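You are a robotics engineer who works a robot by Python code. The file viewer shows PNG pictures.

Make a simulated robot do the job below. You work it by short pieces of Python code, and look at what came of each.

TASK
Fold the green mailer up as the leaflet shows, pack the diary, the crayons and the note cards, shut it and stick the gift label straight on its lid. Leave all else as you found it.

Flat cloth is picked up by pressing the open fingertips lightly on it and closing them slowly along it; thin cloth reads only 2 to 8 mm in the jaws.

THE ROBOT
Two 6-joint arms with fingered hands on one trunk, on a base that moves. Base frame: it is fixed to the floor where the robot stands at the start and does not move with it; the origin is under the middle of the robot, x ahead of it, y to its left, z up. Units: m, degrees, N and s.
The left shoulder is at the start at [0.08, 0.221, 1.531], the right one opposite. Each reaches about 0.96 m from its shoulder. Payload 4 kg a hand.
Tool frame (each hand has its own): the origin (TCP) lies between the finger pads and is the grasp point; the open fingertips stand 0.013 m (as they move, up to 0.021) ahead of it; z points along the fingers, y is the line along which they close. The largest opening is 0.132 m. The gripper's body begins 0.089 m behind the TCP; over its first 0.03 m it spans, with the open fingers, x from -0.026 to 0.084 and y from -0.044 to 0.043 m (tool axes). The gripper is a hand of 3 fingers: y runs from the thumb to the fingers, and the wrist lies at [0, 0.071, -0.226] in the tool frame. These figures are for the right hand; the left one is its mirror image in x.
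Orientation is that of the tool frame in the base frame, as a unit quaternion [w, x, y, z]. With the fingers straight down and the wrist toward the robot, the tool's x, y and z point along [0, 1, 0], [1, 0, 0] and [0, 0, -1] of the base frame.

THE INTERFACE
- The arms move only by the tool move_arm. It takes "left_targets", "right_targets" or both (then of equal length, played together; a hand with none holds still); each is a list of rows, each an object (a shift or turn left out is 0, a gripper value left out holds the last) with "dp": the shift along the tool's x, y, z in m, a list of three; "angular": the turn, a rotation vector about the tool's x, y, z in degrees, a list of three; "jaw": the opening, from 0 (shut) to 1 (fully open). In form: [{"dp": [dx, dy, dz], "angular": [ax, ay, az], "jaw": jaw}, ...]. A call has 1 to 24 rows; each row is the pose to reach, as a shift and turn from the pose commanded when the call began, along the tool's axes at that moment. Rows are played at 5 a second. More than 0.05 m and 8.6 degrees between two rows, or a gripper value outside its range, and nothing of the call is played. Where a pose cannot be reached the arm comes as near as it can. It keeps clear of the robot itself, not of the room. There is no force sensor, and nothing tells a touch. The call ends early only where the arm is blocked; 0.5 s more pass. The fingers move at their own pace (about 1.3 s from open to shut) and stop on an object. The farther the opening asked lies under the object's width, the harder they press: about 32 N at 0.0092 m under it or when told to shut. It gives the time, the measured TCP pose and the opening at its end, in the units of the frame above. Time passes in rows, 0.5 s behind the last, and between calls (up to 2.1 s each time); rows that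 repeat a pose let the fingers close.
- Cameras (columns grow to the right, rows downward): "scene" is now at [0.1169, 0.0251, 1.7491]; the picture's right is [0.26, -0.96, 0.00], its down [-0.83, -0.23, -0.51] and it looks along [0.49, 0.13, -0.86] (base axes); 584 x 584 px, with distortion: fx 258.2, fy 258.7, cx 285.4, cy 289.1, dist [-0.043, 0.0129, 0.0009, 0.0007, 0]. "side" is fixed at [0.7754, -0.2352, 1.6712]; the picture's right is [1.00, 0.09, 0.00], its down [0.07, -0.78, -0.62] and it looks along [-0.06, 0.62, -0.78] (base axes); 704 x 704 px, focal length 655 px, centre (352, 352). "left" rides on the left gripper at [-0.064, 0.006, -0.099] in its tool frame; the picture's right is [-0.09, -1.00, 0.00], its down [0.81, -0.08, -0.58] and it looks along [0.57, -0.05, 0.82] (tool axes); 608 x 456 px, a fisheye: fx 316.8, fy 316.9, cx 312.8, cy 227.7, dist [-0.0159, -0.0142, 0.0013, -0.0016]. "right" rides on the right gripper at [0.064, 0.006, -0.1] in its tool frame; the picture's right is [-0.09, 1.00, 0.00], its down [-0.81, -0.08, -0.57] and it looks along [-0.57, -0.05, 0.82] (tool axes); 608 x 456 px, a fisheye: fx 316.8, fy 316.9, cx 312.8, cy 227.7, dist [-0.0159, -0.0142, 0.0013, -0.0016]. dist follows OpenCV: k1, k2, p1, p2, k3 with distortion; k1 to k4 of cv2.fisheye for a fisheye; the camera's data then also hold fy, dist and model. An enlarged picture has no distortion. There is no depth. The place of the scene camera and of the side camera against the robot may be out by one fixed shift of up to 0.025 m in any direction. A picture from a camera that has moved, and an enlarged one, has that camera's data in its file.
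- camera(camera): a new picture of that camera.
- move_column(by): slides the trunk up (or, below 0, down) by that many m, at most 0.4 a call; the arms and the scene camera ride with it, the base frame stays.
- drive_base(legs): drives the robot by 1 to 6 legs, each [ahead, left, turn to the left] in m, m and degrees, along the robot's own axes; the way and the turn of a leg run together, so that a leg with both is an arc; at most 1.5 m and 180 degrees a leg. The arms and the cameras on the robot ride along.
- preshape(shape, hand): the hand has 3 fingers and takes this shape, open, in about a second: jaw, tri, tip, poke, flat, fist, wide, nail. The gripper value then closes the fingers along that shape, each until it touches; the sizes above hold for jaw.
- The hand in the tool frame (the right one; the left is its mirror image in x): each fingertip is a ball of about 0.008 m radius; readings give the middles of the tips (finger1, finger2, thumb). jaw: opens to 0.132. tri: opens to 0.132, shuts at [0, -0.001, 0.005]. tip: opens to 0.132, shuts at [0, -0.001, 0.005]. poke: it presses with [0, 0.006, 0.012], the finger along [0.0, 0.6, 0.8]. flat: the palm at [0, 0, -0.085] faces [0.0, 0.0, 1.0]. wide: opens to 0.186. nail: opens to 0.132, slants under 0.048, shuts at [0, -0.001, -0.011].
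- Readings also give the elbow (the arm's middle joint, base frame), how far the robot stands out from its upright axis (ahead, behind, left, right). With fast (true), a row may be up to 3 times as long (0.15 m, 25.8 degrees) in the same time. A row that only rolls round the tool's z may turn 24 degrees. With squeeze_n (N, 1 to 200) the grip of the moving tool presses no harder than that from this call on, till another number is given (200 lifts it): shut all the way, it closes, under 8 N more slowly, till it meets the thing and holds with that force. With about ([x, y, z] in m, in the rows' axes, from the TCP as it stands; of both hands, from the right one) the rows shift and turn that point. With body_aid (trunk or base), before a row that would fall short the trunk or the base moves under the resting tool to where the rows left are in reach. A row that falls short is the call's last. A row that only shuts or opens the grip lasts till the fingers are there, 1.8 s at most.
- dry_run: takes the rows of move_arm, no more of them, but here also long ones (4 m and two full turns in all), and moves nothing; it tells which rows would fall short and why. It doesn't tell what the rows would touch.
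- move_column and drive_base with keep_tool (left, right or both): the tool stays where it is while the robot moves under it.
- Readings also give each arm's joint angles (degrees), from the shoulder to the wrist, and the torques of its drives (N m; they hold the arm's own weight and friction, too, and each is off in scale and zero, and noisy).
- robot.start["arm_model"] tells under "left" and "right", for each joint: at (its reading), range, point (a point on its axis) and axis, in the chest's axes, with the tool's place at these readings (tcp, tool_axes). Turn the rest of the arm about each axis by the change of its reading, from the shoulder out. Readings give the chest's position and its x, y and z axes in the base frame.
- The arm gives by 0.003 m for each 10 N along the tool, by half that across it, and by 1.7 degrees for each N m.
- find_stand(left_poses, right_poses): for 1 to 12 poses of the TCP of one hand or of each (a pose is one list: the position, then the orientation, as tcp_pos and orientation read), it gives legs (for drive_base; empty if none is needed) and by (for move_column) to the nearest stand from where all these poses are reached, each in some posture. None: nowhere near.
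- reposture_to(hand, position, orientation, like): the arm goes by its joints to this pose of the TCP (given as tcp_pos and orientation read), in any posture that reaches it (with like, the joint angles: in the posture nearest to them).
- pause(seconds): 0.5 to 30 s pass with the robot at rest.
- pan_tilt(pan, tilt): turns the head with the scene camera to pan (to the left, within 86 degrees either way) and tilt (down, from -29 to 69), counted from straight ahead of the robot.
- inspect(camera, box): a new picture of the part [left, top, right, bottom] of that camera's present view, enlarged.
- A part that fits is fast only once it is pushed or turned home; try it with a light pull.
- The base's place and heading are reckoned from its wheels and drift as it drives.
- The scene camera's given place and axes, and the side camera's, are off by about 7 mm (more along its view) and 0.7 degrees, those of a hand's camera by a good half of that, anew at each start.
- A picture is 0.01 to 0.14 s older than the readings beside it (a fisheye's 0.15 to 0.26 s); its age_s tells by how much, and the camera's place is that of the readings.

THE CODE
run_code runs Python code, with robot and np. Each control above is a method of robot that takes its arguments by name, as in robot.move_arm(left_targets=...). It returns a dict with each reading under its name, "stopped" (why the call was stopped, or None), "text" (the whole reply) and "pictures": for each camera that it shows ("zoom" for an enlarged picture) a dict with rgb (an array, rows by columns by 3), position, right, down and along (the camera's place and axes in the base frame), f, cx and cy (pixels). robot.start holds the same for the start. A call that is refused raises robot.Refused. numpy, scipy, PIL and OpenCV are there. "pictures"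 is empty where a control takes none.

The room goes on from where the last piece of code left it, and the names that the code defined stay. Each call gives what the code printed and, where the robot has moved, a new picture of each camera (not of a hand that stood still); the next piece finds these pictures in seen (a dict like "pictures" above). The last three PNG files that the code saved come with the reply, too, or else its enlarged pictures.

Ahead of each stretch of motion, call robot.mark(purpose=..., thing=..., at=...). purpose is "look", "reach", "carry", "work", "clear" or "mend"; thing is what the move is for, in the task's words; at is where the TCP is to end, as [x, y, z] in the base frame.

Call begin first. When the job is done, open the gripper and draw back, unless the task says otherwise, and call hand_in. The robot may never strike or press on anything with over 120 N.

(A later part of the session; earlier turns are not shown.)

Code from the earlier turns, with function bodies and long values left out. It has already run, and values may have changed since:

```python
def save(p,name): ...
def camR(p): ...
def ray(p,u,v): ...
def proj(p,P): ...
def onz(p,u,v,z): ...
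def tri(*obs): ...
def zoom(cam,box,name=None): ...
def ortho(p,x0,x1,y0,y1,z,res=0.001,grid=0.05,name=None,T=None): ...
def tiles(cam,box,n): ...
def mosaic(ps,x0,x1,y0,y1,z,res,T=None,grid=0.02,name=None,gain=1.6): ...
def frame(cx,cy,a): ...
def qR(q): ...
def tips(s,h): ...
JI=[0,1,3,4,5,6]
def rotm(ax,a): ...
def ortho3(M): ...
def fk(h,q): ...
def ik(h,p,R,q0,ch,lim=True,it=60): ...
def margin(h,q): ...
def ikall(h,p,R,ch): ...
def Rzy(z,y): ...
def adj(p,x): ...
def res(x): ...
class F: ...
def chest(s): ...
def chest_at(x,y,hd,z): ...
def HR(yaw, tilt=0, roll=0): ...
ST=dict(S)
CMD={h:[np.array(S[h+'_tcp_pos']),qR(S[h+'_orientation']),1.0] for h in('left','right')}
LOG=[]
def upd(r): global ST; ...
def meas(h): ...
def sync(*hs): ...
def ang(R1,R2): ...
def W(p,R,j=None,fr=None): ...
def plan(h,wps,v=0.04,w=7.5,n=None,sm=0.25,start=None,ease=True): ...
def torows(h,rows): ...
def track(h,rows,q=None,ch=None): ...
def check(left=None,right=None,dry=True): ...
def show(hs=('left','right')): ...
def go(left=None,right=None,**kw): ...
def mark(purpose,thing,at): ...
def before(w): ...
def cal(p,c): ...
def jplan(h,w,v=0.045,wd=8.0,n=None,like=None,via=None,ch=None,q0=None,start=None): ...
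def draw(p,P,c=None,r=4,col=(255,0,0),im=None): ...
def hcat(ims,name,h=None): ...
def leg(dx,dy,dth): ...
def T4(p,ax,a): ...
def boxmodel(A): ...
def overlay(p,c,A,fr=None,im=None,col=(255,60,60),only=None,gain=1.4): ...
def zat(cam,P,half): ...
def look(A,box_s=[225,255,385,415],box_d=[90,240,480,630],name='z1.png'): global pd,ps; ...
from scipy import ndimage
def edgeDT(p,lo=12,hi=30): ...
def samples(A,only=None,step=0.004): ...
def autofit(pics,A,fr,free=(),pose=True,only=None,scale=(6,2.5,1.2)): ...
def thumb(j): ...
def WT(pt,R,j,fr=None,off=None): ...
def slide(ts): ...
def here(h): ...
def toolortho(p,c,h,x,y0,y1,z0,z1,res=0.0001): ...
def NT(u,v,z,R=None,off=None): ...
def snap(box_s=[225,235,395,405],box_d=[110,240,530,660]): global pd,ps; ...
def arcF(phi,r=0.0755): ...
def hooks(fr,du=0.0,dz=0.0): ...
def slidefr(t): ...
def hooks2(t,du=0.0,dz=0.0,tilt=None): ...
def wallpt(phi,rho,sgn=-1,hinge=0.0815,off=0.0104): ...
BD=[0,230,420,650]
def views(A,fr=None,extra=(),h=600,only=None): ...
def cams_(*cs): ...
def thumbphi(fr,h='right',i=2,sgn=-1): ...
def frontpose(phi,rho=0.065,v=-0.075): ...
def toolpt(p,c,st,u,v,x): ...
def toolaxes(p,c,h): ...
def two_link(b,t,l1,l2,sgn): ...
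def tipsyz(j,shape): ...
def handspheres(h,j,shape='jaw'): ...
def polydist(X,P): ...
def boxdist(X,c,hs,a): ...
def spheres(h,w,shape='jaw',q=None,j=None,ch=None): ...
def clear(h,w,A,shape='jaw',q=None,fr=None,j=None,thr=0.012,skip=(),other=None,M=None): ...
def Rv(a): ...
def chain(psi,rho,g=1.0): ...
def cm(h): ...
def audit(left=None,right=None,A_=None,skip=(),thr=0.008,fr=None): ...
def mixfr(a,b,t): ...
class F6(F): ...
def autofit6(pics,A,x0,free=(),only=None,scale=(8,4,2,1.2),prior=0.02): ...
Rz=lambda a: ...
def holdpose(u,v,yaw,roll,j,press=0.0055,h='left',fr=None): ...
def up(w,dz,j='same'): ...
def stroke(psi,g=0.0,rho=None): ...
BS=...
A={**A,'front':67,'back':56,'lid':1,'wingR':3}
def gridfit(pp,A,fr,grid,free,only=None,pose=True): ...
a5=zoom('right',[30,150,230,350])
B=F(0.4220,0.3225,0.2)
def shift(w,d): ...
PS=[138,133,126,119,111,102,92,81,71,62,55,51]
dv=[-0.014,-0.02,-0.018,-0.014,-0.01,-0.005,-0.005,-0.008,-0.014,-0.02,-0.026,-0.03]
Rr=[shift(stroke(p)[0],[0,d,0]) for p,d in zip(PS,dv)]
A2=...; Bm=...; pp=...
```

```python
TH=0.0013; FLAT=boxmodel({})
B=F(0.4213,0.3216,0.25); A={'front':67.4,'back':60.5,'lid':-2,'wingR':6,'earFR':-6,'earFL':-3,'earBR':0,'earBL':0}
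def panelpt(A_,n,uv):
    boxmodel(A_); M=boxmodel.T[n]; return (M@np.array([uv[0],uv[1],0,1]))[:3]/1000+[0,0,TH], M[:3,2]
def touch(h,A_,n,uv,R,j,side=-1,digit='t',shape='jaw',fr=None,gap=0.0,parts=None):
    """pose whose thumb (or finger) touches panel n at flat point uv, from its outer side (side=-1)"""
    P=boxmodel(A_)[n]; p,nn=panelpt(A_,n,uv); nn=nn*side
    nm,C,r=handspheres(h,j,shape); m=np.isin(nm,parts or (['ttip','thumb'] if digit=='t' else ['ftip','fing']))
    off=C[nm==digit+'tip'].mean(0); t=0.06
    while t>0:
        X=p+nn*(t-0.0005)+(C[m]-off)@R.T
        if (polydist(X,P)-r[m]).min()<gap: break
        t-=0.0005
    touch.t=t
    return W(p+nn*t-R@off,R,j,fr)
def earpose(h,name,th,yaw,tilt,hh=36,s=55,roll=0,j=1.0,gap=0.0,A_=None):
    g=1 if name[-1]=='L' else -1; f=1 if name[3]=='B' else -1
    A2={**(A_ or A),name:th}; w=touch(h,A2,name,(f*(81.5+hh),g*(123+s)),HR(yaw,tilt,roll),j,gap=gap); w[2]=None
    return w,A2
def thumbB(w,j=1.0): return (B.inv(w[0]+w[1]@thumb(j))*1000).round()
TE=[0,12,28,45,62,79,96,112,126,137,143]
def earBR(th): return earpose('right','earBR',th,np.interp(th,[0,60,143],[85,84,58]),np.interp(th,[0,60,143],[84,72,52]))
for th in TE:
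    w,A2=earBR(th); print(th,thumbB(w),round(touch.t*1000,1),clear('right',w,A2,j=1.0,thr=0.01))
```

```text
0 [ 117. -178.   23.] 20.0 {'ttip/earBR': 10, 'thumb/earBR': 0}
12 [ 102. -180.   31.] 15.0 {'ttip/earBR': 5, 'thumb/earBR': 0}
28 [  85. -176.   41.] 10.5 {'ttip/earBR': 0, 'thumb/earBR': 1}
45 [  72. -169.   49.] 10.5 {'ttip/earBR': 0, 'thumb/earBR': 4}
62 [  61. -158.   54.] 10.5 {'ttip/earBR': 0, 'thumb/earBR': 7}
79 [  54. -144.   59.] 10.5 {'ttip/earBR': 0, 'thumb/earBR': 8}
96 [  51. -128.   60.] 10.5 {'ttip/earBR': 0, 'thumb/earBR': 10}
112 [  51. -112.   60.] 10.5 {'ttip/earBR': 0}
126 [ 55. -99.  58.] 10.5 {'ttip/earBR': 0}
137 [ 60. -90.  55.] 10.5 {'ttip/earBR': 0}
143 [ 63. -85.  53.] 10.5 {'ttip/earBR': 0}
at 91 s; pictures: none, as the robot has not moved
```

```python
app=plan('right',[WT([0.152,-0.176,0.058],HR(82,90),None,off=thumb(1.0)),earpose('right','earBR',-4,85,84,gap=0.003)[0]],v=0.035,ease=False)
Rr=[[p,R,None] for p,R,j in app]+[earBR(t)[0] for t in TE[1:]]
n0=len(app)
if audit(None,Rr,A_=lambda i:{**A,'earBR':0 if i<n0 else TE[i-n0+1]}):
    mark('work','ears of the green mailer',Rr[-1][0]); r=go(None,Rr)
    pp=snap(BS,BD); Bm,A2=autofit(pp+cams_('right'),{**A,'earBR':135,'back':56},B,free=['back','lid','earBR'],scale=(6,3,1.2))
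    hcat([overlay(p,c,A2,Bm) for p,c in pp],'z1.png',h=560)
```

```text
right 13 rows; min margin 19 err 0.0 min elbow 47.0 max step 13.0 end [-12.  -5. 102.   9. -90. -51.]
  near (mm,row): {'r:thumb/earBR': (0, 3), 'r:ttip/earBR': (0, 4)}
right B [ 84.3 -48.  114.1] err(mm,B) [-1.5  1.1 -0.3] ang 0.35 open 0.1321 q [-12.  -4. 102.   9. -90. -51.] tq [-0.4  7.9  8.4  0.1  0.3 -0. ]
   tips B [[100.0, 1.7, 168.0], [121.2, -11.1, 169.4], [61.5, -85.7, 52.9]]
fit [0.4205 0.3226 0.8012] 0.12 {'back': np.float64(56.9), 'lid': np.float64(-1.5), 'earBR': np.float64(139.9)} inl 0.46
at 95 s; pictures: scene, right, side, z1.png
```

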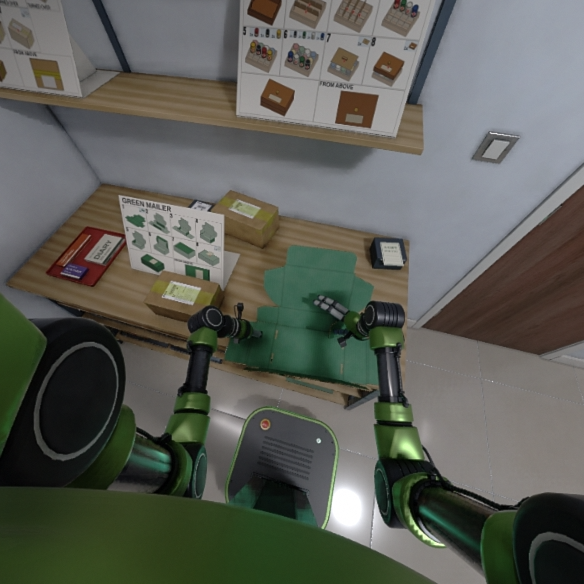

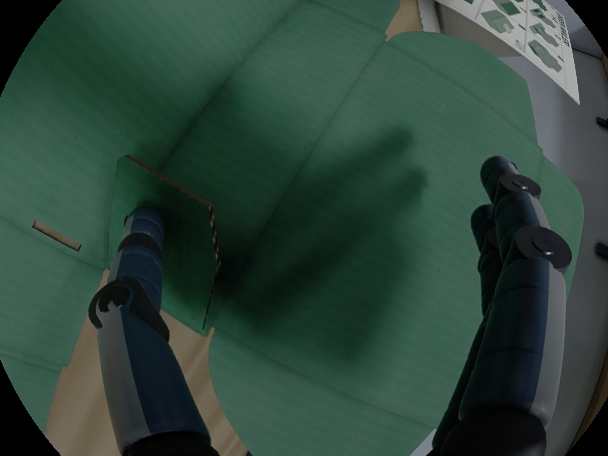

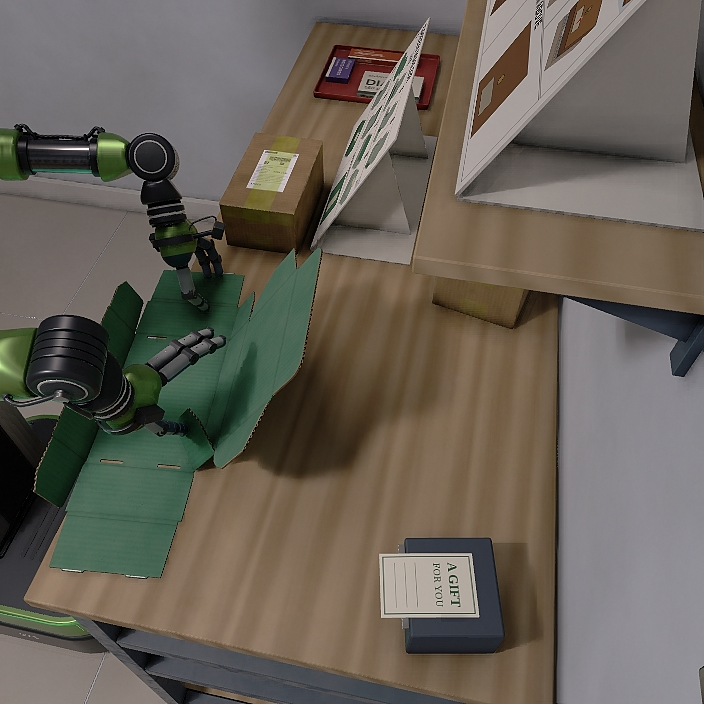

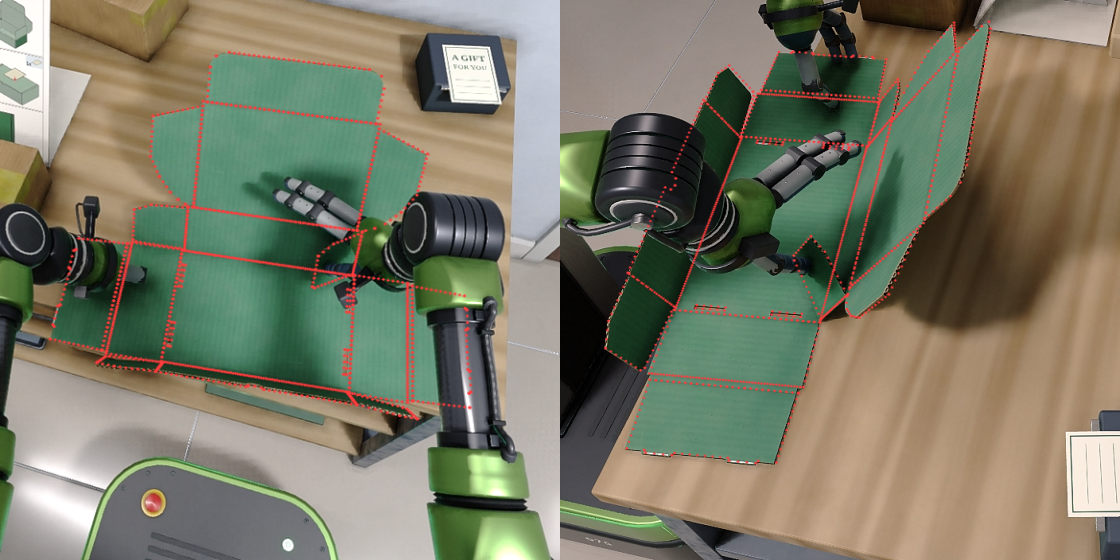

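```python
B=F(0.4210,0.3220,0.2); A={**A,'back':59,'earBR':66}
def earFR(th,gap=0.0): return earpose('right','earFR',th,np.interp(th,[0,60,143],[48,62,88]),np.interp(th,[0,60,143],[62,55,48]),gap=gap)
back=[earpose('right','earBR',t,y,tl)[0] for t,y,tl in [(135,58,53),(118,58,55),(98,58,57),(78,57,59),(60,56,60)]]
tw=plan('right',[WT([-0.02,-0.215,0.05],HR(52,62),None,off=thumb(1.0)),WT([-0.105,-0.235,0.04],HR(48,62),None,off=thumb(1.0)),WT([-0.132,-0.205,0.032],HR(48,62),None,off=thumb(1.0)),earFR(-8,0.003)[0]],v=0.036,start=back[-1][:2]+[1.0],ease=False)
TE=[6,22,40,58,76,94,110,124,135,141,144]
Rr=back+[[p,R,None] for p,R,j in tw]+[earFR(t)[0] for t in TE]; n0=len(back)+len(tw)
def Ai(i): return {**A,'earBR':[135,118,98,78,66][min(i,4)],'earFR':-6 if i<n0 else TE[i-n0]}
print([thumbB(w).tolist() for w in Rr[3:n0+2]])
if audit(None,Rr,A_=Ai):
    mark('work','ears of the green mailer',Rr[-1][0]); r=go(None,Rr)
    pp=snap(BS,BD); Bm,A2=autofit(pp+cams_('right'),{**A,'earFR':138,'front':63},B,free=['back','front','earBR','earFR'],scale=(8,4,2,1.2))
    hcat([overlay(p,c,A2,Bm) for p,c in pp],'z1.png',h=560)
```

```text
[[56.0, -145.0, 59.0], [64.0, -159.0, 54.0], [37.0, -177.0, 53.0], [10.0, -195.0, 52.0], [-18.0, -212.0, 50.0], [-50.0, -222.0, 47.0], [-82.0, -230.0, 43.0], [-111.0, -227.0, 38.0], [-127.0, -203.0, 32.0], [-115.0, -175.0, 27.0], [-100.0, -179.0, 33.0], [-85.0, -178.0, 39.0]]
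right 24 rows; min margin 19 err 0.0 min elbow 102.0 max step 11.0 end [-15. -16. 113.   8. -96. -79.]
  near (mm,row): {'r:ttip/earBR': (0, 0), 'r:thumb/earBR': (5, 3), 'r:ttip/earFR': (0, 13), 'r:thumb/earFR': (2, 13)}
right B [ -42.9 -198.8  111.7] err(mm,B) [  13.1 -161.1    3.3] ang 40.37 open 0.1316 q [ 28. -24. 113.  22. -87. -85.] tq [-0.6  1.3  8.1  0.3  0.  -0. ]
   tips B [[-26.9, -159.8, 173.7], [-7.8, -175.7, 175.1], [-63.5, -224.0, 43.6]]
fit [0.4202 0.3208 0.8012] 0.15 {'back': np.float64(55.3), 'front': np.float64(67.9), 'earBR': np.float64(75.0), 'earFR': np.float64(176.5)} inl 0.46
at 98 s; pictures: scene, right, side, z1.png
```

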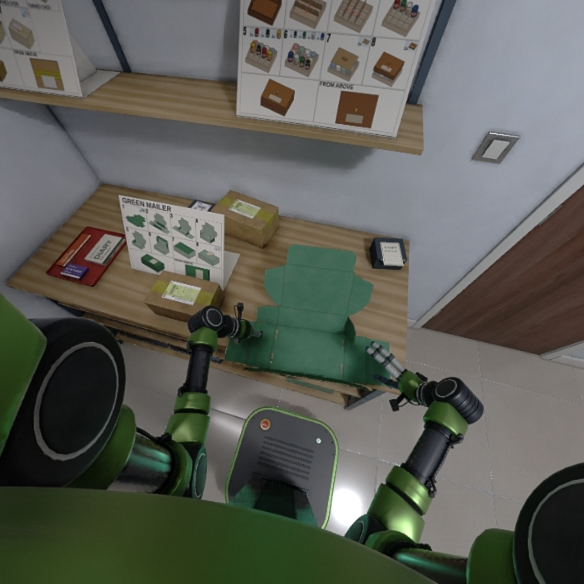

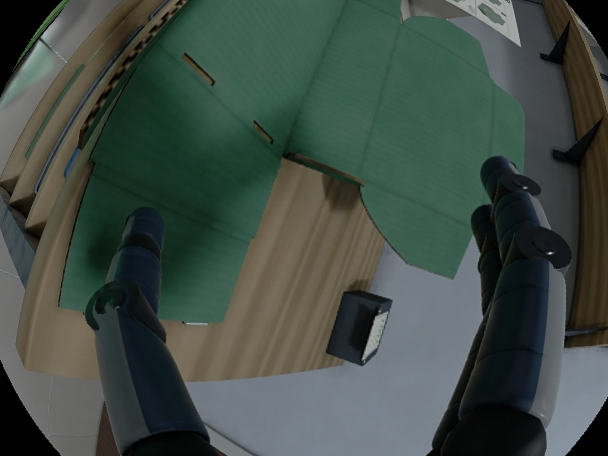

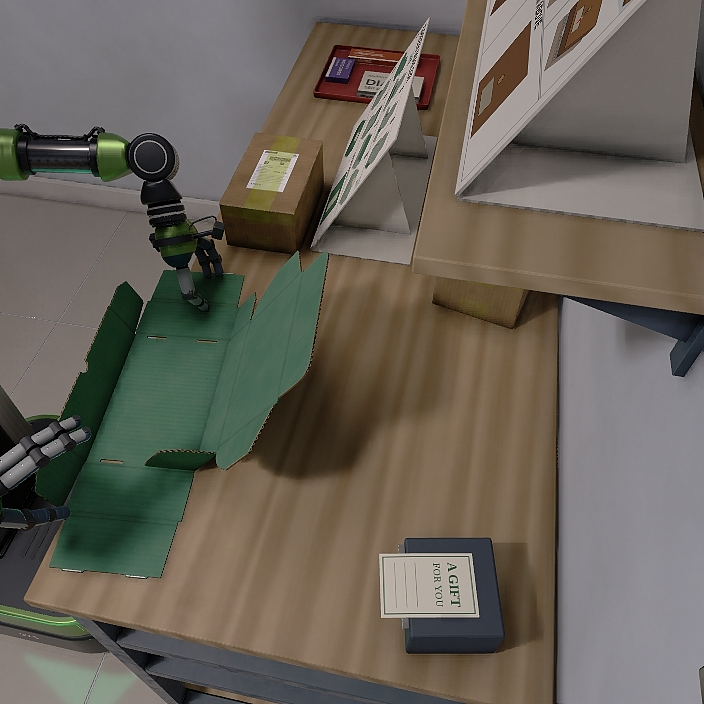

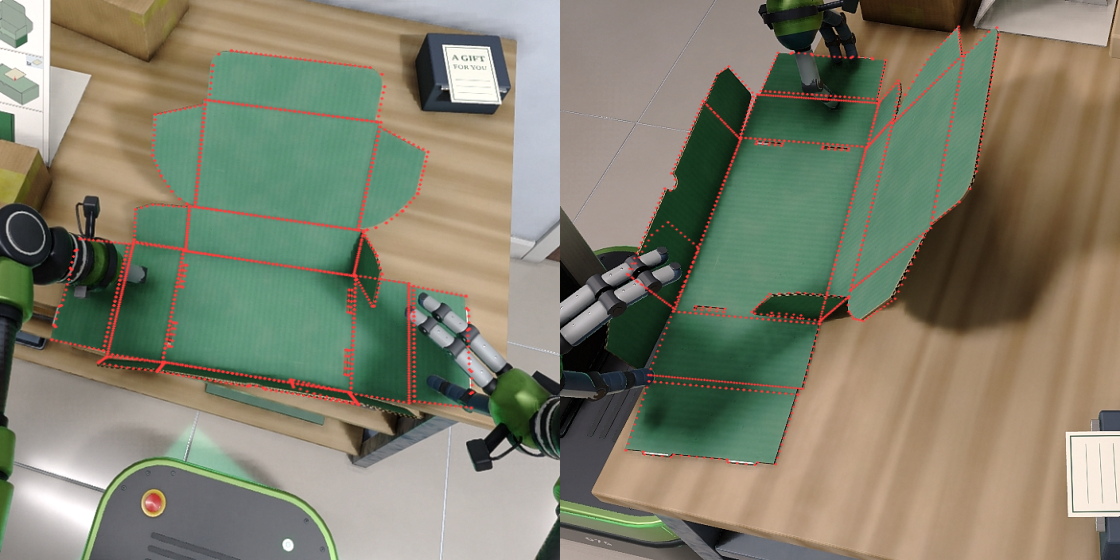

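```python
print(r['text'][:900]); print([k for k in r.keys()])
```

```text
time_s: 97.8
left_tcp_pos: [0.4409, 0.5517, 0.8191]
left_orientation: [0.132, -0.024, 0.991, 0.022]
left_opening: 0.066
left_shape: jaw
left_fingertips: [[-0.0124, 0.041, 0.0056], [0.0124, 0.0414, 0.0059], [-0.0005, -0.0406, 0.0034]]
left_joint angles: [17.4, -18.3, 0.0, 102.0, 40.5, -78.9, 69.3]
left_joint torques: [0.75, -2.19, 1.05, -1.79, -0.39, -0.16, 0.42]
left_elbow: [0.0522, 0.5445, 1.1126]
right_tcp_pos: [0.3788, 0.1231, 0.9129]
right_orientation: [0.176, 0.291, 0.806, 0.484]
right_opening: 0.1316
right_shape: nail
right_fingertips: [[0.0126, 0.0736, 0.0063], [-0.0122, 0.0748, 0.0058], [-0.0003, -0.0754, 0.0032]]
right_joint angles: [27.9, -23.7, 0.0, 113.1, 21.9, -87.0, -84.6]
right_joint torques: [-0.58, 1.3, -0.47, 8.08, 0.26, 0.0, -0.04]
right_elbow: [-0.0139, 0.1861, 1.1199]
right hand out of reach, approached as far as the arm can: row 10 (row 10: the arm would meet the ro
['stopped', 'text', 'time_s', 'left_tcp_pos', 'left_orientation', 'left_opening', 'left_shape', 'left_fingertips', 'left_joint angles', 'left_joint torques', 'left_elbow', 'right_tcp_pos', 'right_orientation', 'right_opening', 'right_shape', 'right_fingertips', 'right_joint angles', 'right_joint torques', 'right_elbow', 'right hand out of reach, approached as far as the arm can', "right joints allow a turn about the tool's z of", 'trunk travel left (down, up)', 'robot x, y, heading', 'stands out', 'chest position', 'chest axes', 'head pan, tilt', 'pictures']
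at 98 s; pictures: none, as the robot has not moved
```

```python
print(r['right hand out of reach, approached as far as the arm can'])
c,C=chest(ST)
def elbow(h,q): return fk(h,q)[2][2]
print('now',elbow('right',ST['right_joint angles']))
for w,(q,e) in zip(Rr[8:],track('right',Rr[8:])): print(q[JI].round(),elbow('right',q).round(3))
for L in LOG:
    if 'right_joint angles' in L and L['right_joint angles'][1]<-20: print(np.array(L['right_joint angles'])[JI].round(),elbow('right',L['right_joint angles']).round(3))
```

```text
row 10 (row 10: the arm would meet the robot's body; short by 0.02 m and 1.0 degrees)
now [-0.02613498 -0.16856257 -0.35886277]
[ 26. -22. 113.  22. -88. -83.] [-0.017 -0.177 -0.362]
[ 32. -26. 115.  22. -88. -88.] [-0.032 -0.154 -0.355]
[ 37. -30. 116.  22. -87. -92.] [-0.045 -0.131 -0.345]
[ 35. -34. 117.  22. -84. -91.] [-0.069 -0.122 -0.333]
[ 24. -35. 117.  22. -78. -82.] [-0.09  -0.149 -0.331]
[ 22. -32. 117.  21. -81. -80.] [-0.078 -0.162 -0.339]
[ 18. -29. 117.  19. -84. -78.] [-0.064 -0.178 -0.347]
[ 13. -25. 116.  17. -87. -76.] [-0.047 -0.195 -0.355]
[  7. -22. 116.  15. -90. -74.] [-0.031 -0.209 -0.361]
[  3. -20. 115.  13. -92. -75.] [-0.015 -0.219 -0.366]
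[ -2. -18. 114.  12. -94. -75.] [-0.002 -0.226 -0.369]
[ -6. -16. 114.  10. -95. -76.] [ 0.007 -0.231 -0.371]
[-10. -16. 113.   9. -96. -77.] [ 0.012 -0.234 -0.371]
[-13. -16. 113.   8. -96. -78.] [ 0.014 -0.237 -0.372]
[-14. -16. 113.   8. -96. -79.] [ 0.015 -0.238 -0.372]
[-15. -16. 113.   8. -96. -79.] [ 0.014 -0.239 -0.372]
[-49. -30. 115.   0. -84.  49.] [-0.027 -0.34  -0.344]
[-49. -30. 115.   0. -84.  49.] [-0.027 -0.34  -0.344]
[-48. -30. 114.   0. -84.  49.] [-0.027 -0.34  -0.344]
[-49. -30. 115.   0. -84.  49.] [-0.027 -0.34  -0.344]
[-64. -26.  92.  -8. -63.  68.] [ 0.018 -0.342 -0.353]
[-46. -25. 106.   1. -82.  46.] [-0.011 -0.314 -0.356]
[-40. -24. 107.   2. -86.  38.] [-0.013 -0.299 -0.359]
[-46. -27. 104.   1. -78.  42.] [-0.017 -0.319 -0.353]
[-40. -25. 107.   1. -83.  35.] [-0.02  -0.304 -0.355]
[-40. -27. 116.   1. -91.  35.] [-0.027 -0.31  -0.352]
[ 28. -24. 113.  22. -87. -85.] [-0.026 -0.169 -0.359]
at 98 s; pictures: none, as the robot has not moved
```

```python
def go(left=None,right=None,**kw):
    n=max(len(left or []),len(right or [])); hs={h:r+[r[-1]]*(n-len(r)) for h,r in(('left',left),('right',right)) if r}
    go.ok=True
    for i in range(0,n,24):
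        r=upd(robot.move_arm(**{h+'_targets':torows(h,rows[i:i+24]) for h,rows in hs.items()},**kw))
        for h,rows in hs.items():
            e=rows[i:i+24][-1]; js=[w[2] for w in rows[i:i+24] if w[2] is not None]; CMD[h]=[e[0].copy(),e[1].copy(),js[-1] if js else CMD[h][2]]
        bad=[(k,r[k]) for k in r if 'reach' in k or 'short' in k or 'block' in k]
        if r['stopped'] or bad:
            print('ENDED EARLY',r['stopped'],bad); sync(*hs); go.ok=False; break
    show(list(hs)); return r
def dry(left=None,right=None):
    n=max(len(left or []),len(right or [])); idx=np.unique(np.linspace(0,n-1,min(n,24)).round().astype(int))
    kw={h+'_targets':torows(h,[(rows+[rows[-1]]*n)[i] for i in idx]) for h,rows in(('left',left),('right',right)) if rows}
    t=robot.dry_run(**kw)['text']; ok='every row is in reach' in t
    if not ok: print('DRY:',t[:500])
    return ok
def safe(left=None,right=None,**kw): return audit(left,right,**kw) and dry(left,right)
sync('right'); A={**A,'back':55,'earBR':75}
mark('reach','ears of the green mailer',B.P([-0.13,-0.2,0.11]))
r=upd(robot.drive_base(legs=[[-0.09,-0.008,0]],keep_tool='left')); print(r['stopped'],r['robot x, y, heading']); sync('right'); show()
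BS=[205,205,425,425]
pp=snap(BS,BD)
for pc in (pp[:1],pp[1:]): Bm,A2=autofit(pc,A,B,free=['back','front'],scale=(6,3,1.2))
```

```text
None [-0.0635, 0.3491, -5.9]
left B [ 20.6 229.4  18.1] err(mm,B) [1.2 1.6 8.1] ang 0.26 open 0.0655 q [ 14.  -5.  90.  40. -78.  73.] tq [ 0.7  1.6 -1.2 -0.3  0.2  0.1]
   tips B [[32.0, 271.1, 17.5], [8.2, 271.4, 11.6], [24.0, 189.1, 13.4]]
right B [-132.2 -199.   111.3] err(mm,B) [0. 0. 0.] ang 0.0 open 0.1316 q [ 28. -24. 113.  22. -87. -85.] tq [-0.6  1.3  8.2  0.3  0.1 -0. ]
   tips B [[-116.1, -160.2, 173.3], [-97.0, -176.0, 174.6], [-152.9, -224.2, 43.2]]
fit [0.419  0.3234 0.8012] 0.36 {'back': np.float64(53.5), 'front': np.float64(69.0)} inl 0.68
fit [0.4204 0.3199 0.8012] 0.02 {'back': np.float64(55.3), 'front': np.float64(68.2)} inl 0.66
at 100 s; pictures: scene, right, side, 248_zoom.png, 249_zoom.png
```

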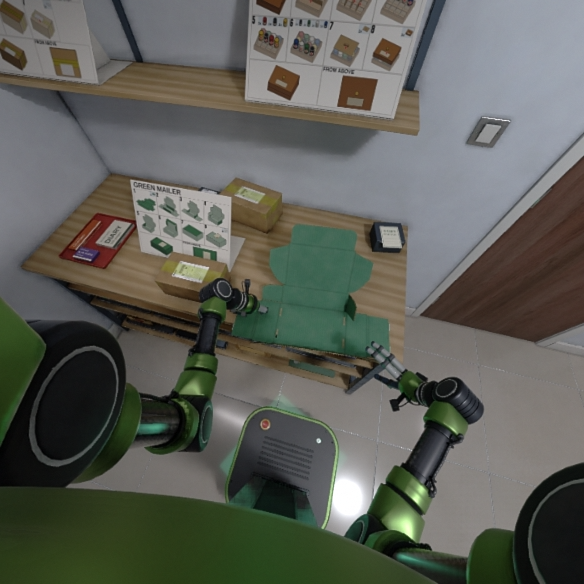

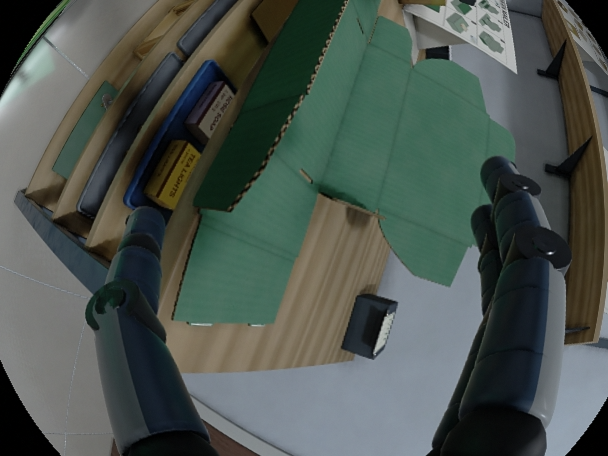

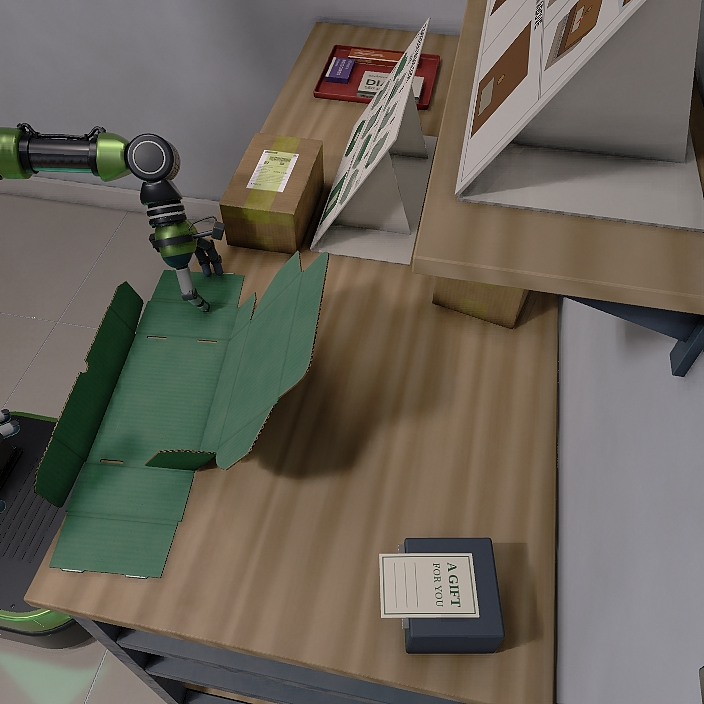

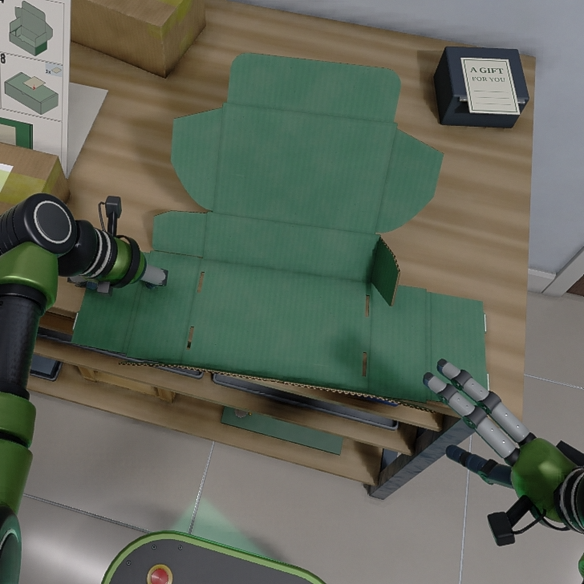

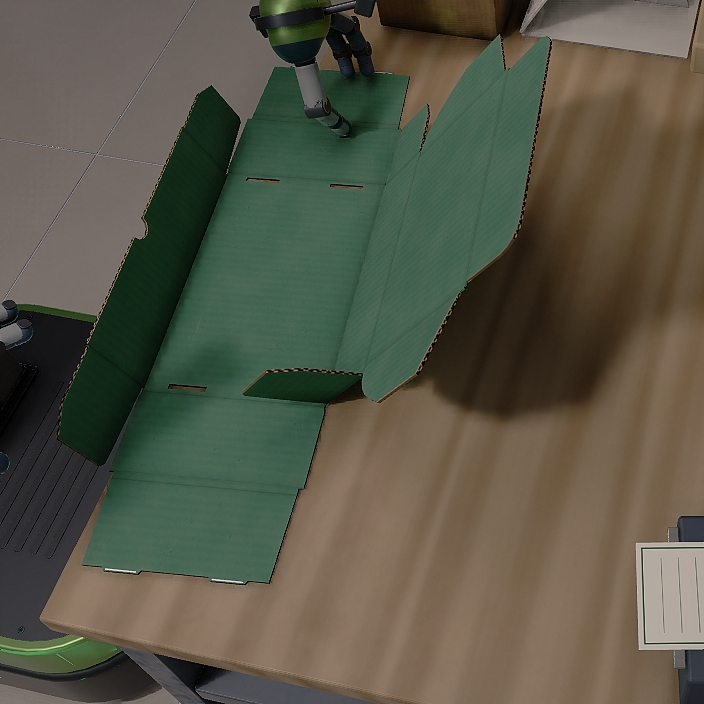

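```python
B=F(0.4200,0.3215,0.2); A={**A,'back':55,'front':68}
tw=plan('right',[WT([-0.135,-0.195,0.032],HR(48,62),None,off=thumb(1.0)),earFR(-8,0.003)[0]],v=0.03,ease=False)
TE=[6,22,40,58,76,94,110,124,135,141,144]
Rr=[[p,R,None] for p,R,j in tw]+[earFR(t)[0] for t in TE]; n0=len(tw)
if safe(None,Rr,A_=lambda i:{**A,'earFR':-6 if i<n0 else TE[i-n0]}):
    mark('work','ears of the green mailer',Rr[-1][0]); r=go(None,Rr)
    pp=snap(BS,BD); Bm,A2=autofit(pp+cams_('right'),{**A,'earFR':140,'front':63},B,free=['front','earFR'],scale=(5,2,1.2))
    hcat([overlay(p,c,A2,Bm) for p,c in pp],'z1.png',h=500)
```

```text
right 14 rows; min margin 18 err 0.0 min elbow 100.0 max step 5.0 end [-12.  -2. 100.   8. -97. -81.]
  near (mm,row): {'r:ttip/earFR': (0, 3), 'r:thumb/earFR': (2, 3)}
DRY: right hand would fall short: row 1, 2, 3 (row 1: the arm would meet the robot's body; short by 0.018 m and 1.0 degrees; another posture of the arm reaches the last pose; with body_aid the robot looks for a place from which the rows are in reach)
right fingertips at the last pose, as now bent (base frame): [[0.353, 0.339, 0.962], [0.377, 0.338, 0.962], [0.362, 0.237, 0.852]]
at 100 s; pictures: scene, side
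```

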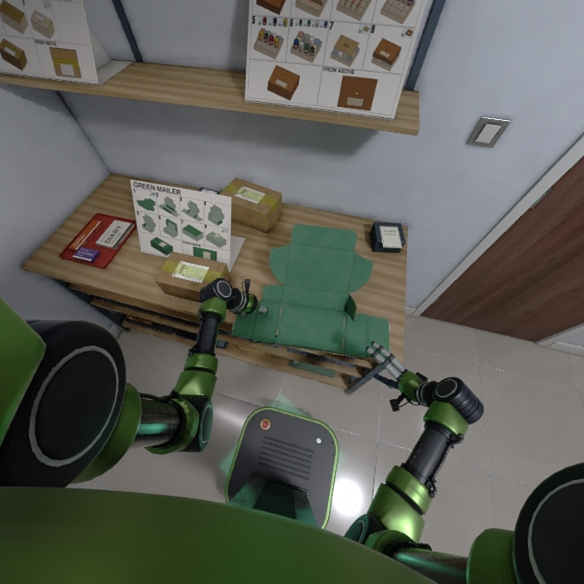

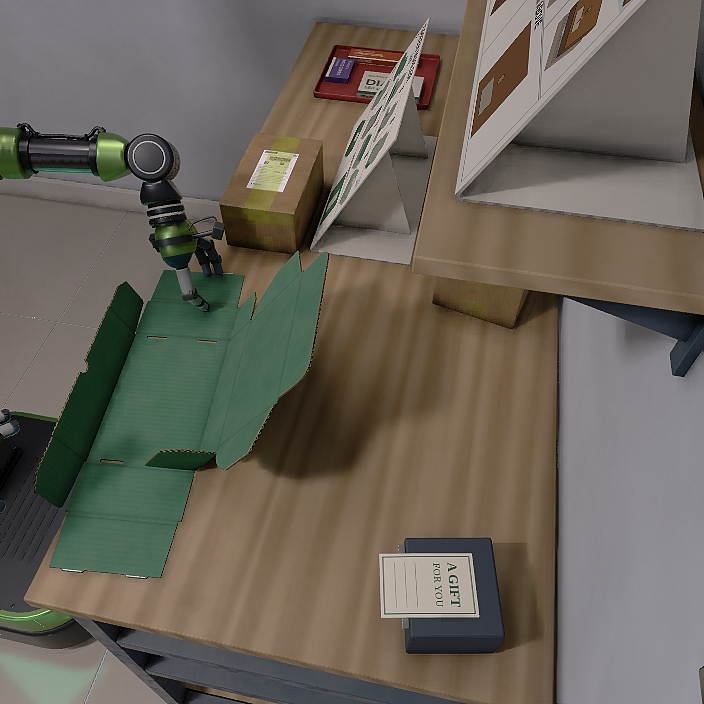

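```python
def earFR(th,gap=0.0): return earpose('right','earFR',th,np.interp(th,[0,60,143],[36,56,88]),np.interp(th,[0,60,143],[58,54,48]),gap=gap)
tw=[WT([-0.142,-0.19,0.036],HR(42,60),None,off=thumb(1.0)),earFR(-8,0.003)[0]]
Rr=tw+[earFR(t)[0] for t in TE]; n0=len(tw)
print([elbow('right',q).round(3).tolist() for q,e in track('right',Rr)[:4]])
if safe(None,Rr,A_=lambda i:{**A,'earFR':-6 if i<n0 else TE[i-n0]}):
    mark('work','ears of the green mailer',Rr[-1][0]); r=go(None,Rr)
    pp=snap(BS,BD); Bm,A2=autofit(pp+cams_('right'),{**A,'earFR':140,'front':63},B,free=['front','earFR'],scale=(5,2,1.2))
    hcat([overlay(p,c,A2,Bm) for p,c in pp],'z1.png',h=500)
```

```text
[[-0.055, -0.185, -0.352], [-0.043, -0.21, -0.358], [-0.025, -0.211, -0.363], [-0.001, -0.214, -0.369]]
right 13 rows; min margin 18 err 0.0 min elbow 100.0 max step 19.0 end [-12.  -2. 100.   8. -97. -81.]
  near (mm,row): {'r:ttip/earFR': (0, 2), 'r:thumb/earFR': (2, 2)}
DRY: right hand would fall short: row 1, 2, 3 (row 1: the arm would meet the robot's body; short by 0.035 m and 8.0 degrees; another posture of the arm reaches the last pose; with body_aid the robot looks for a place from which the rows are in reach)
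right fingertips at the last pose, as now bent (base frame): [[0.353, 0.339, 0.962], [0.377, 0.338, 0.962], [0.362, 0.237, 0.852]]
at 100 s; pictures: scene, side
```

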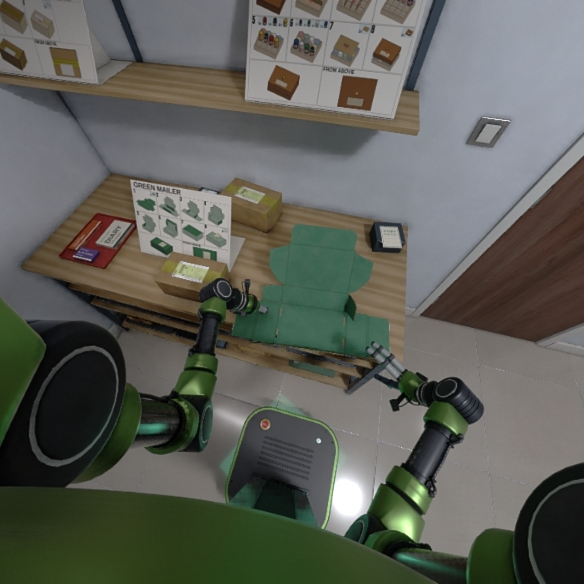

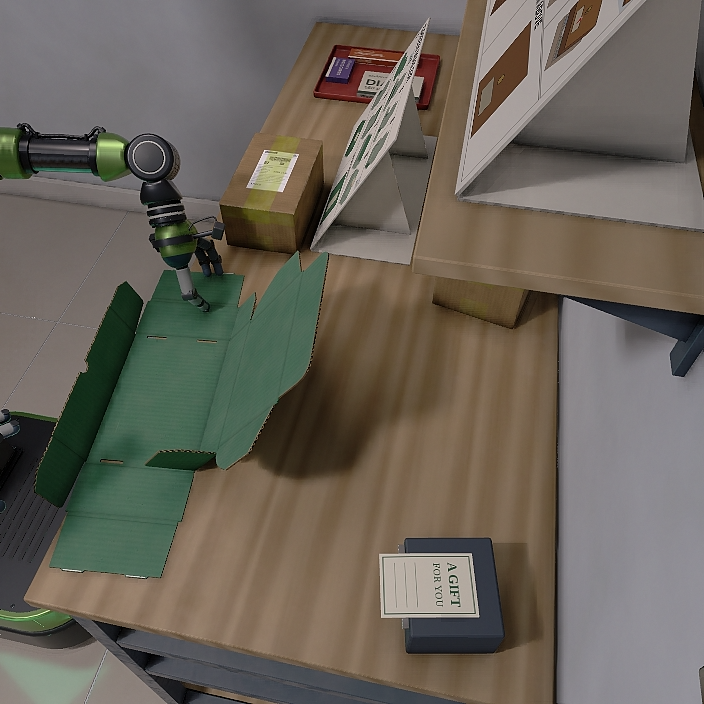

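```python
def earFR(th,gap=0.0): return earpose('right','earFR',th,np.interp(th,[0,60,143],[52,62,88]),np.interp(th,[0,60,143],[47,48,46]),gap=gap)
tw=[WT([-0.146,-0.212,0.040],HR(51,54),None,off=thumb(1.0)),WT([-0.138,-0.188,0.032],HR(51,48),None,off=thumb(1.0)),earFR(-8,0.003)[0]]
Rr=tw+[earFR(t)[0] for t in TE]; n0=len(tw)
print([elbow('right',q).round(3).tolist() for q,e in track('right',Rr)[:5]])
if safe(None,Rr,A_=lambda i:{**A,'earFR':-6 if i<n0 else TE[i-n0]}):
    mark('work','ears of the green mailer',Rr[-1][0]); r=go(None,Rr)
    pp=snap(BS,BD); Bm,A2=autofit(pp+cams_('right'),{**A,'earFR':140,'front':63},B,free=['front','earFR'],scale=(5,2,1.2))
    hcat([overlay(p,c,A2,Bm) for p,c in pp],'z1.png',h=500)
```

```text
[[-0.028, -0.191, -0.361], [-0.022, -0.214, -0.364], [-0.002, -0.222, -0.369], [0.016, -0.221, -0.372], [0.035, -0.222, -0.375]]
right 14 rows; min margin 18 err 0.0 min elbow 100.0 max step 12.0 end [-14.  -2. 100.   6. -97. -80.]
  near (mm,row): {'r:thumb/earFR': (0, 3), 'r:ttip/earFR': (0, 5)}
DRY: right hand would fall short: row 1, 2, 3 (row 1: the arm would meet the robot's body; short by 0.016 m and 6.0 degrees; another posture of the arm reaches the last pose; with body_aid the robot looks for a place from which the rows are in reach)
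right fingertips at the last pose, as now bent (base frame): [[0.353, 0.343, 0.958], [0.377, 0.342, 0.958], [0.362, 0.237, 0.852]]
at 100 s; pictures: scene, side
```

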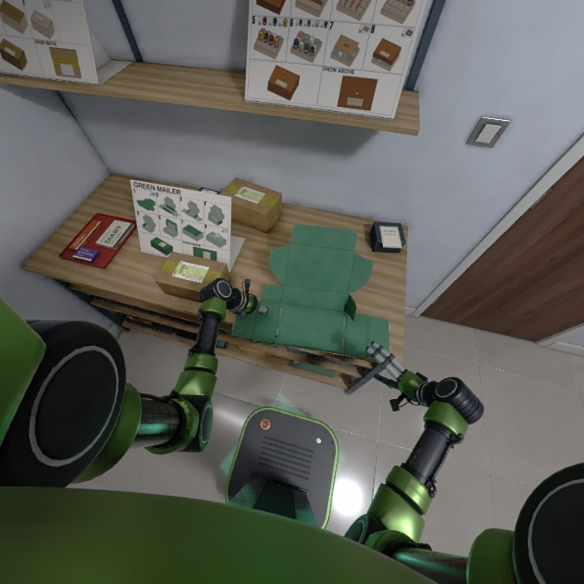

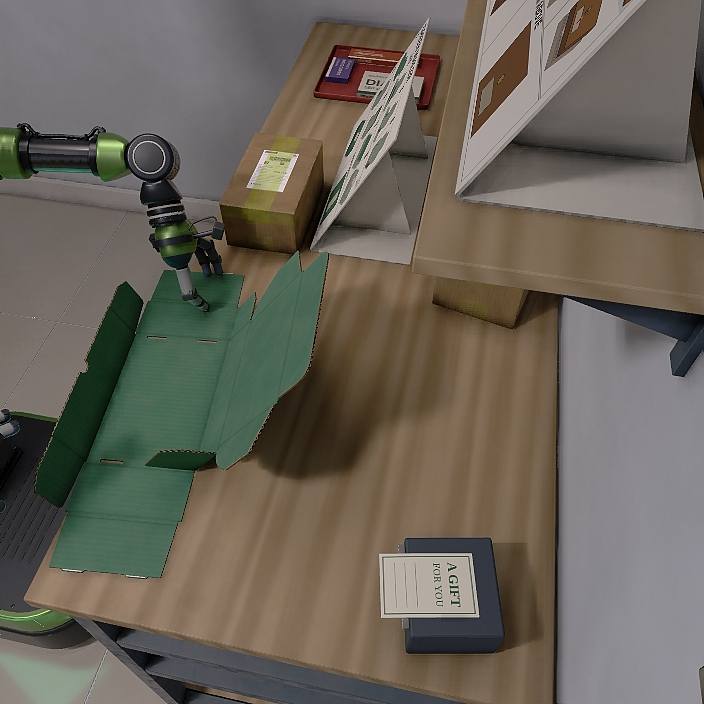

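```python
p0,R0,_=cm('right')
for d in ([0,0,0],[0.005,0,0],[0.02,0,0],[0.04,0,0],[0,0.02,0],[0,0.04,0],[0,-0.02,0],[0,0,0.02],[0,0,-0.02],[0.02,0.02,0],[0.01,0.03,-0.02]):
    w=[p0+np.array(d),R0,None]; t=robot.dry_run(right_targets=torows('right',[w]))['text'].split('\n')[0]; q=track('right',[w])[0][0]
    print(d,q[JI].round(),elbow('right',q).round(3),t[:130])
for yaw,tilt in ((51,54),(42,60),(60,54),(36,50)):
    w=WT([-0.146,-0.212,0.040],HR(yaw,tilt),None,off=thumb(1.0)); t=robot.dry_run(right_targets=torows('right',[w]))['text'].split('\n')[0]; q=track('right',[w])[0][0]; print(yaw,tilt,q[JI].round(),elbow('right',q).round(3),t[:130])
```

```text
[0, 0, 0] [ 28. -24. 113.  22. -88. -85.] [-0.026 -0.168 -0.359] every row is in reach
[0.005, 0, 0] [ 28. -23. 113.  22. -88. -84.] [-0.023 -0.171 -0.36 ] every row is in reach
[0.02, 0, 0] [ 26. -21. 112.  22. -87. -82.] [-0.013 -0.18  -0.364] every row is in reach
[0.04, 0, 0] [ 23. -18. 110.  21. -87. -80.] [ 0.    -0.19  -0.368] every row is in reach
[0, 0.02, 0] [ 24. -25. 114.  21. -85. -81.] [-0.039 -0.172 -0.356] right hand would fall short: row 1 (row 1: the arm would meet the robot's body; short by 0.02 m and 0.0 degrees; the last pose is 
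[0, 0.04, 0] [ 19. -27. 115.  21. -83. -77.] [-0.051 -0.179 -0.352] right hand would fall short: row 1 (row 1: the arm would meet the robot's body; short by 0.04 m and 0.0 degrees; the last pose is 
[0, -0.02, 0] [ 32. -22. 112.  22. -90. -88.] [-0.012 -0.167 -0.362] every row is in reach
[0, 0, 0.02] [ 28. -24. 117.  22. -91. -84.] [-0.027 -0.167 -0.358] right hand would fall short: row 1 (row 1: the arm would meet the robot's body; short by 0.015 m and 0.0 degrees; the last pose is
[0, 0, -0.02] [ 28. -23. 110.  22. -85. -86.] [-0.023 -0.169 -0.36 ] every row is in reach
[0.02, 0.02, 0] [ 21. -23. 113.  21. -85. -78.] [-0.025 -0.183 -0.361] every row is in reach
[0.01, 0.03, -0.02] [ 20. -24. 110.  21. -81. -79.] [-0.035 -0.181 -0.358] right hand would fall short: row 1 (row 1: the arm would meet the robot's body; short by 0.034 m and 0.0 degrees; the last pose is
51 54 [ 17. -23. 115.  13. -88. -74.] [-0.028 -0.191 -0.361] right hand would fall short: row 1 (row 1: the arm would meet the robot's body; short by 0.016 m and 6.0 degrees; another posture 
42 60 [ 22. -26. 115.  19. -82. -71.] [-0.046 -0.174 -0.353] right hand would fall short: row 1 (row 1: the arm would meet the robot's body; short by 0.015 m and 8.0 degrees; the last pose is
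60 54 [ 18. -20. 113.  14. -91. -83.] [-0.013 -0.194 -0.365] every row is in reach
36 50 [ 10. -25. 117.   8. -87. -52.] [-0.044 -0.201 -0.357] right hand would fall short: row 1 (row 1: the arm would meet the robot's body; short by 0.027 m and 18.0 degrees; another posture
at 100 s; pictures: scene, side
```

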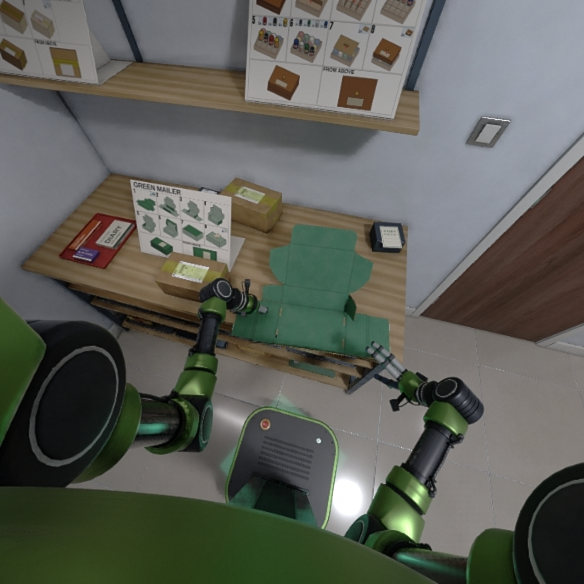

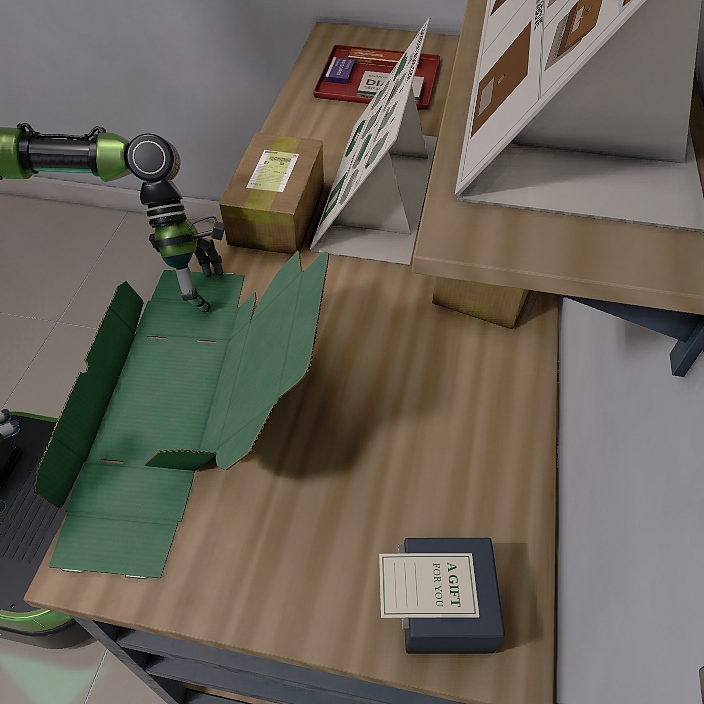

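```python
def earFR(th,gap=0.0): return earpose('right','earFR',th,np.interp(th,[0,60,143],[60,68,88]),np.interp(th,[0,60,143],[49,48,46]),gap=gap)
tw=[WT([-0.145,-0.215,0.038],HR(54,57),None,off=thumb(1.0)),WT([-0.134,-0.192,0.031],HR(59,52),None,off=thumb(1.0)),earFR(-8,0.003)[0]]
Rr=tw+[earFR(t)[0] for t in TE]; n0=len(tw)
print([elbow('right',q).round(3).tolist() for q,e in track('right',Rr)[:5]])
if safe(None,Rr,A_=lambda i:{**A,'earFR':-6 if i<n0 else TE[i-n0]}):
    mark('work','ears of the green mailer',Rr[-1][0]); r=go(None,Rr)
    pp=snap(BS,BD); Bm,A2=autofit(pp+cams_('right'),{**A,'earFR':140,'front':63},B,free=['front','earFR'],scale=(5,2,1.2))
    hcat([overlay(p,c,A2,Bm) for p,c in pp],'z1.png',h=500)
```

```text
[[-0.02, -0.186, -0.363], [-0.011, -0.207, -0.367], [0.003, -0.218, -0.37], [0.021, -0.219, -0.373], [0.041, -0.221, -0.375]]
right 14 rows; min margin 17 err 0.0 min elbow 100.0 max step 10.0 end [-14.  -2. 100.   6. -97. -80.]
  near (mm,row): {'r:thumb/earFR': (0, 3), 'r:ttip/earFR': (0, 5)}
right B [-55.8 -34.3 107.4] err(mm,B) [-0.4  1.4  0.9] ang 0.2 open 0.132 q [-14.  -2. 100.   6. -97. -79.] tq [-0.6  7.7  8.7  0.1 -0.  -0. ]
   tips B [[-66.2, 21.9, 155.9], [-41.4, 21.4, 157.1], [-57.5, -84.5, 51.0]]
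fit [0.4199 0.3229 0.8012] -0.44 {'front': np.float64(73.0), 'earFR': np.float64(134.0)} inl 0.24
at 104 s; pictures: scene, right, side, z1.png
```

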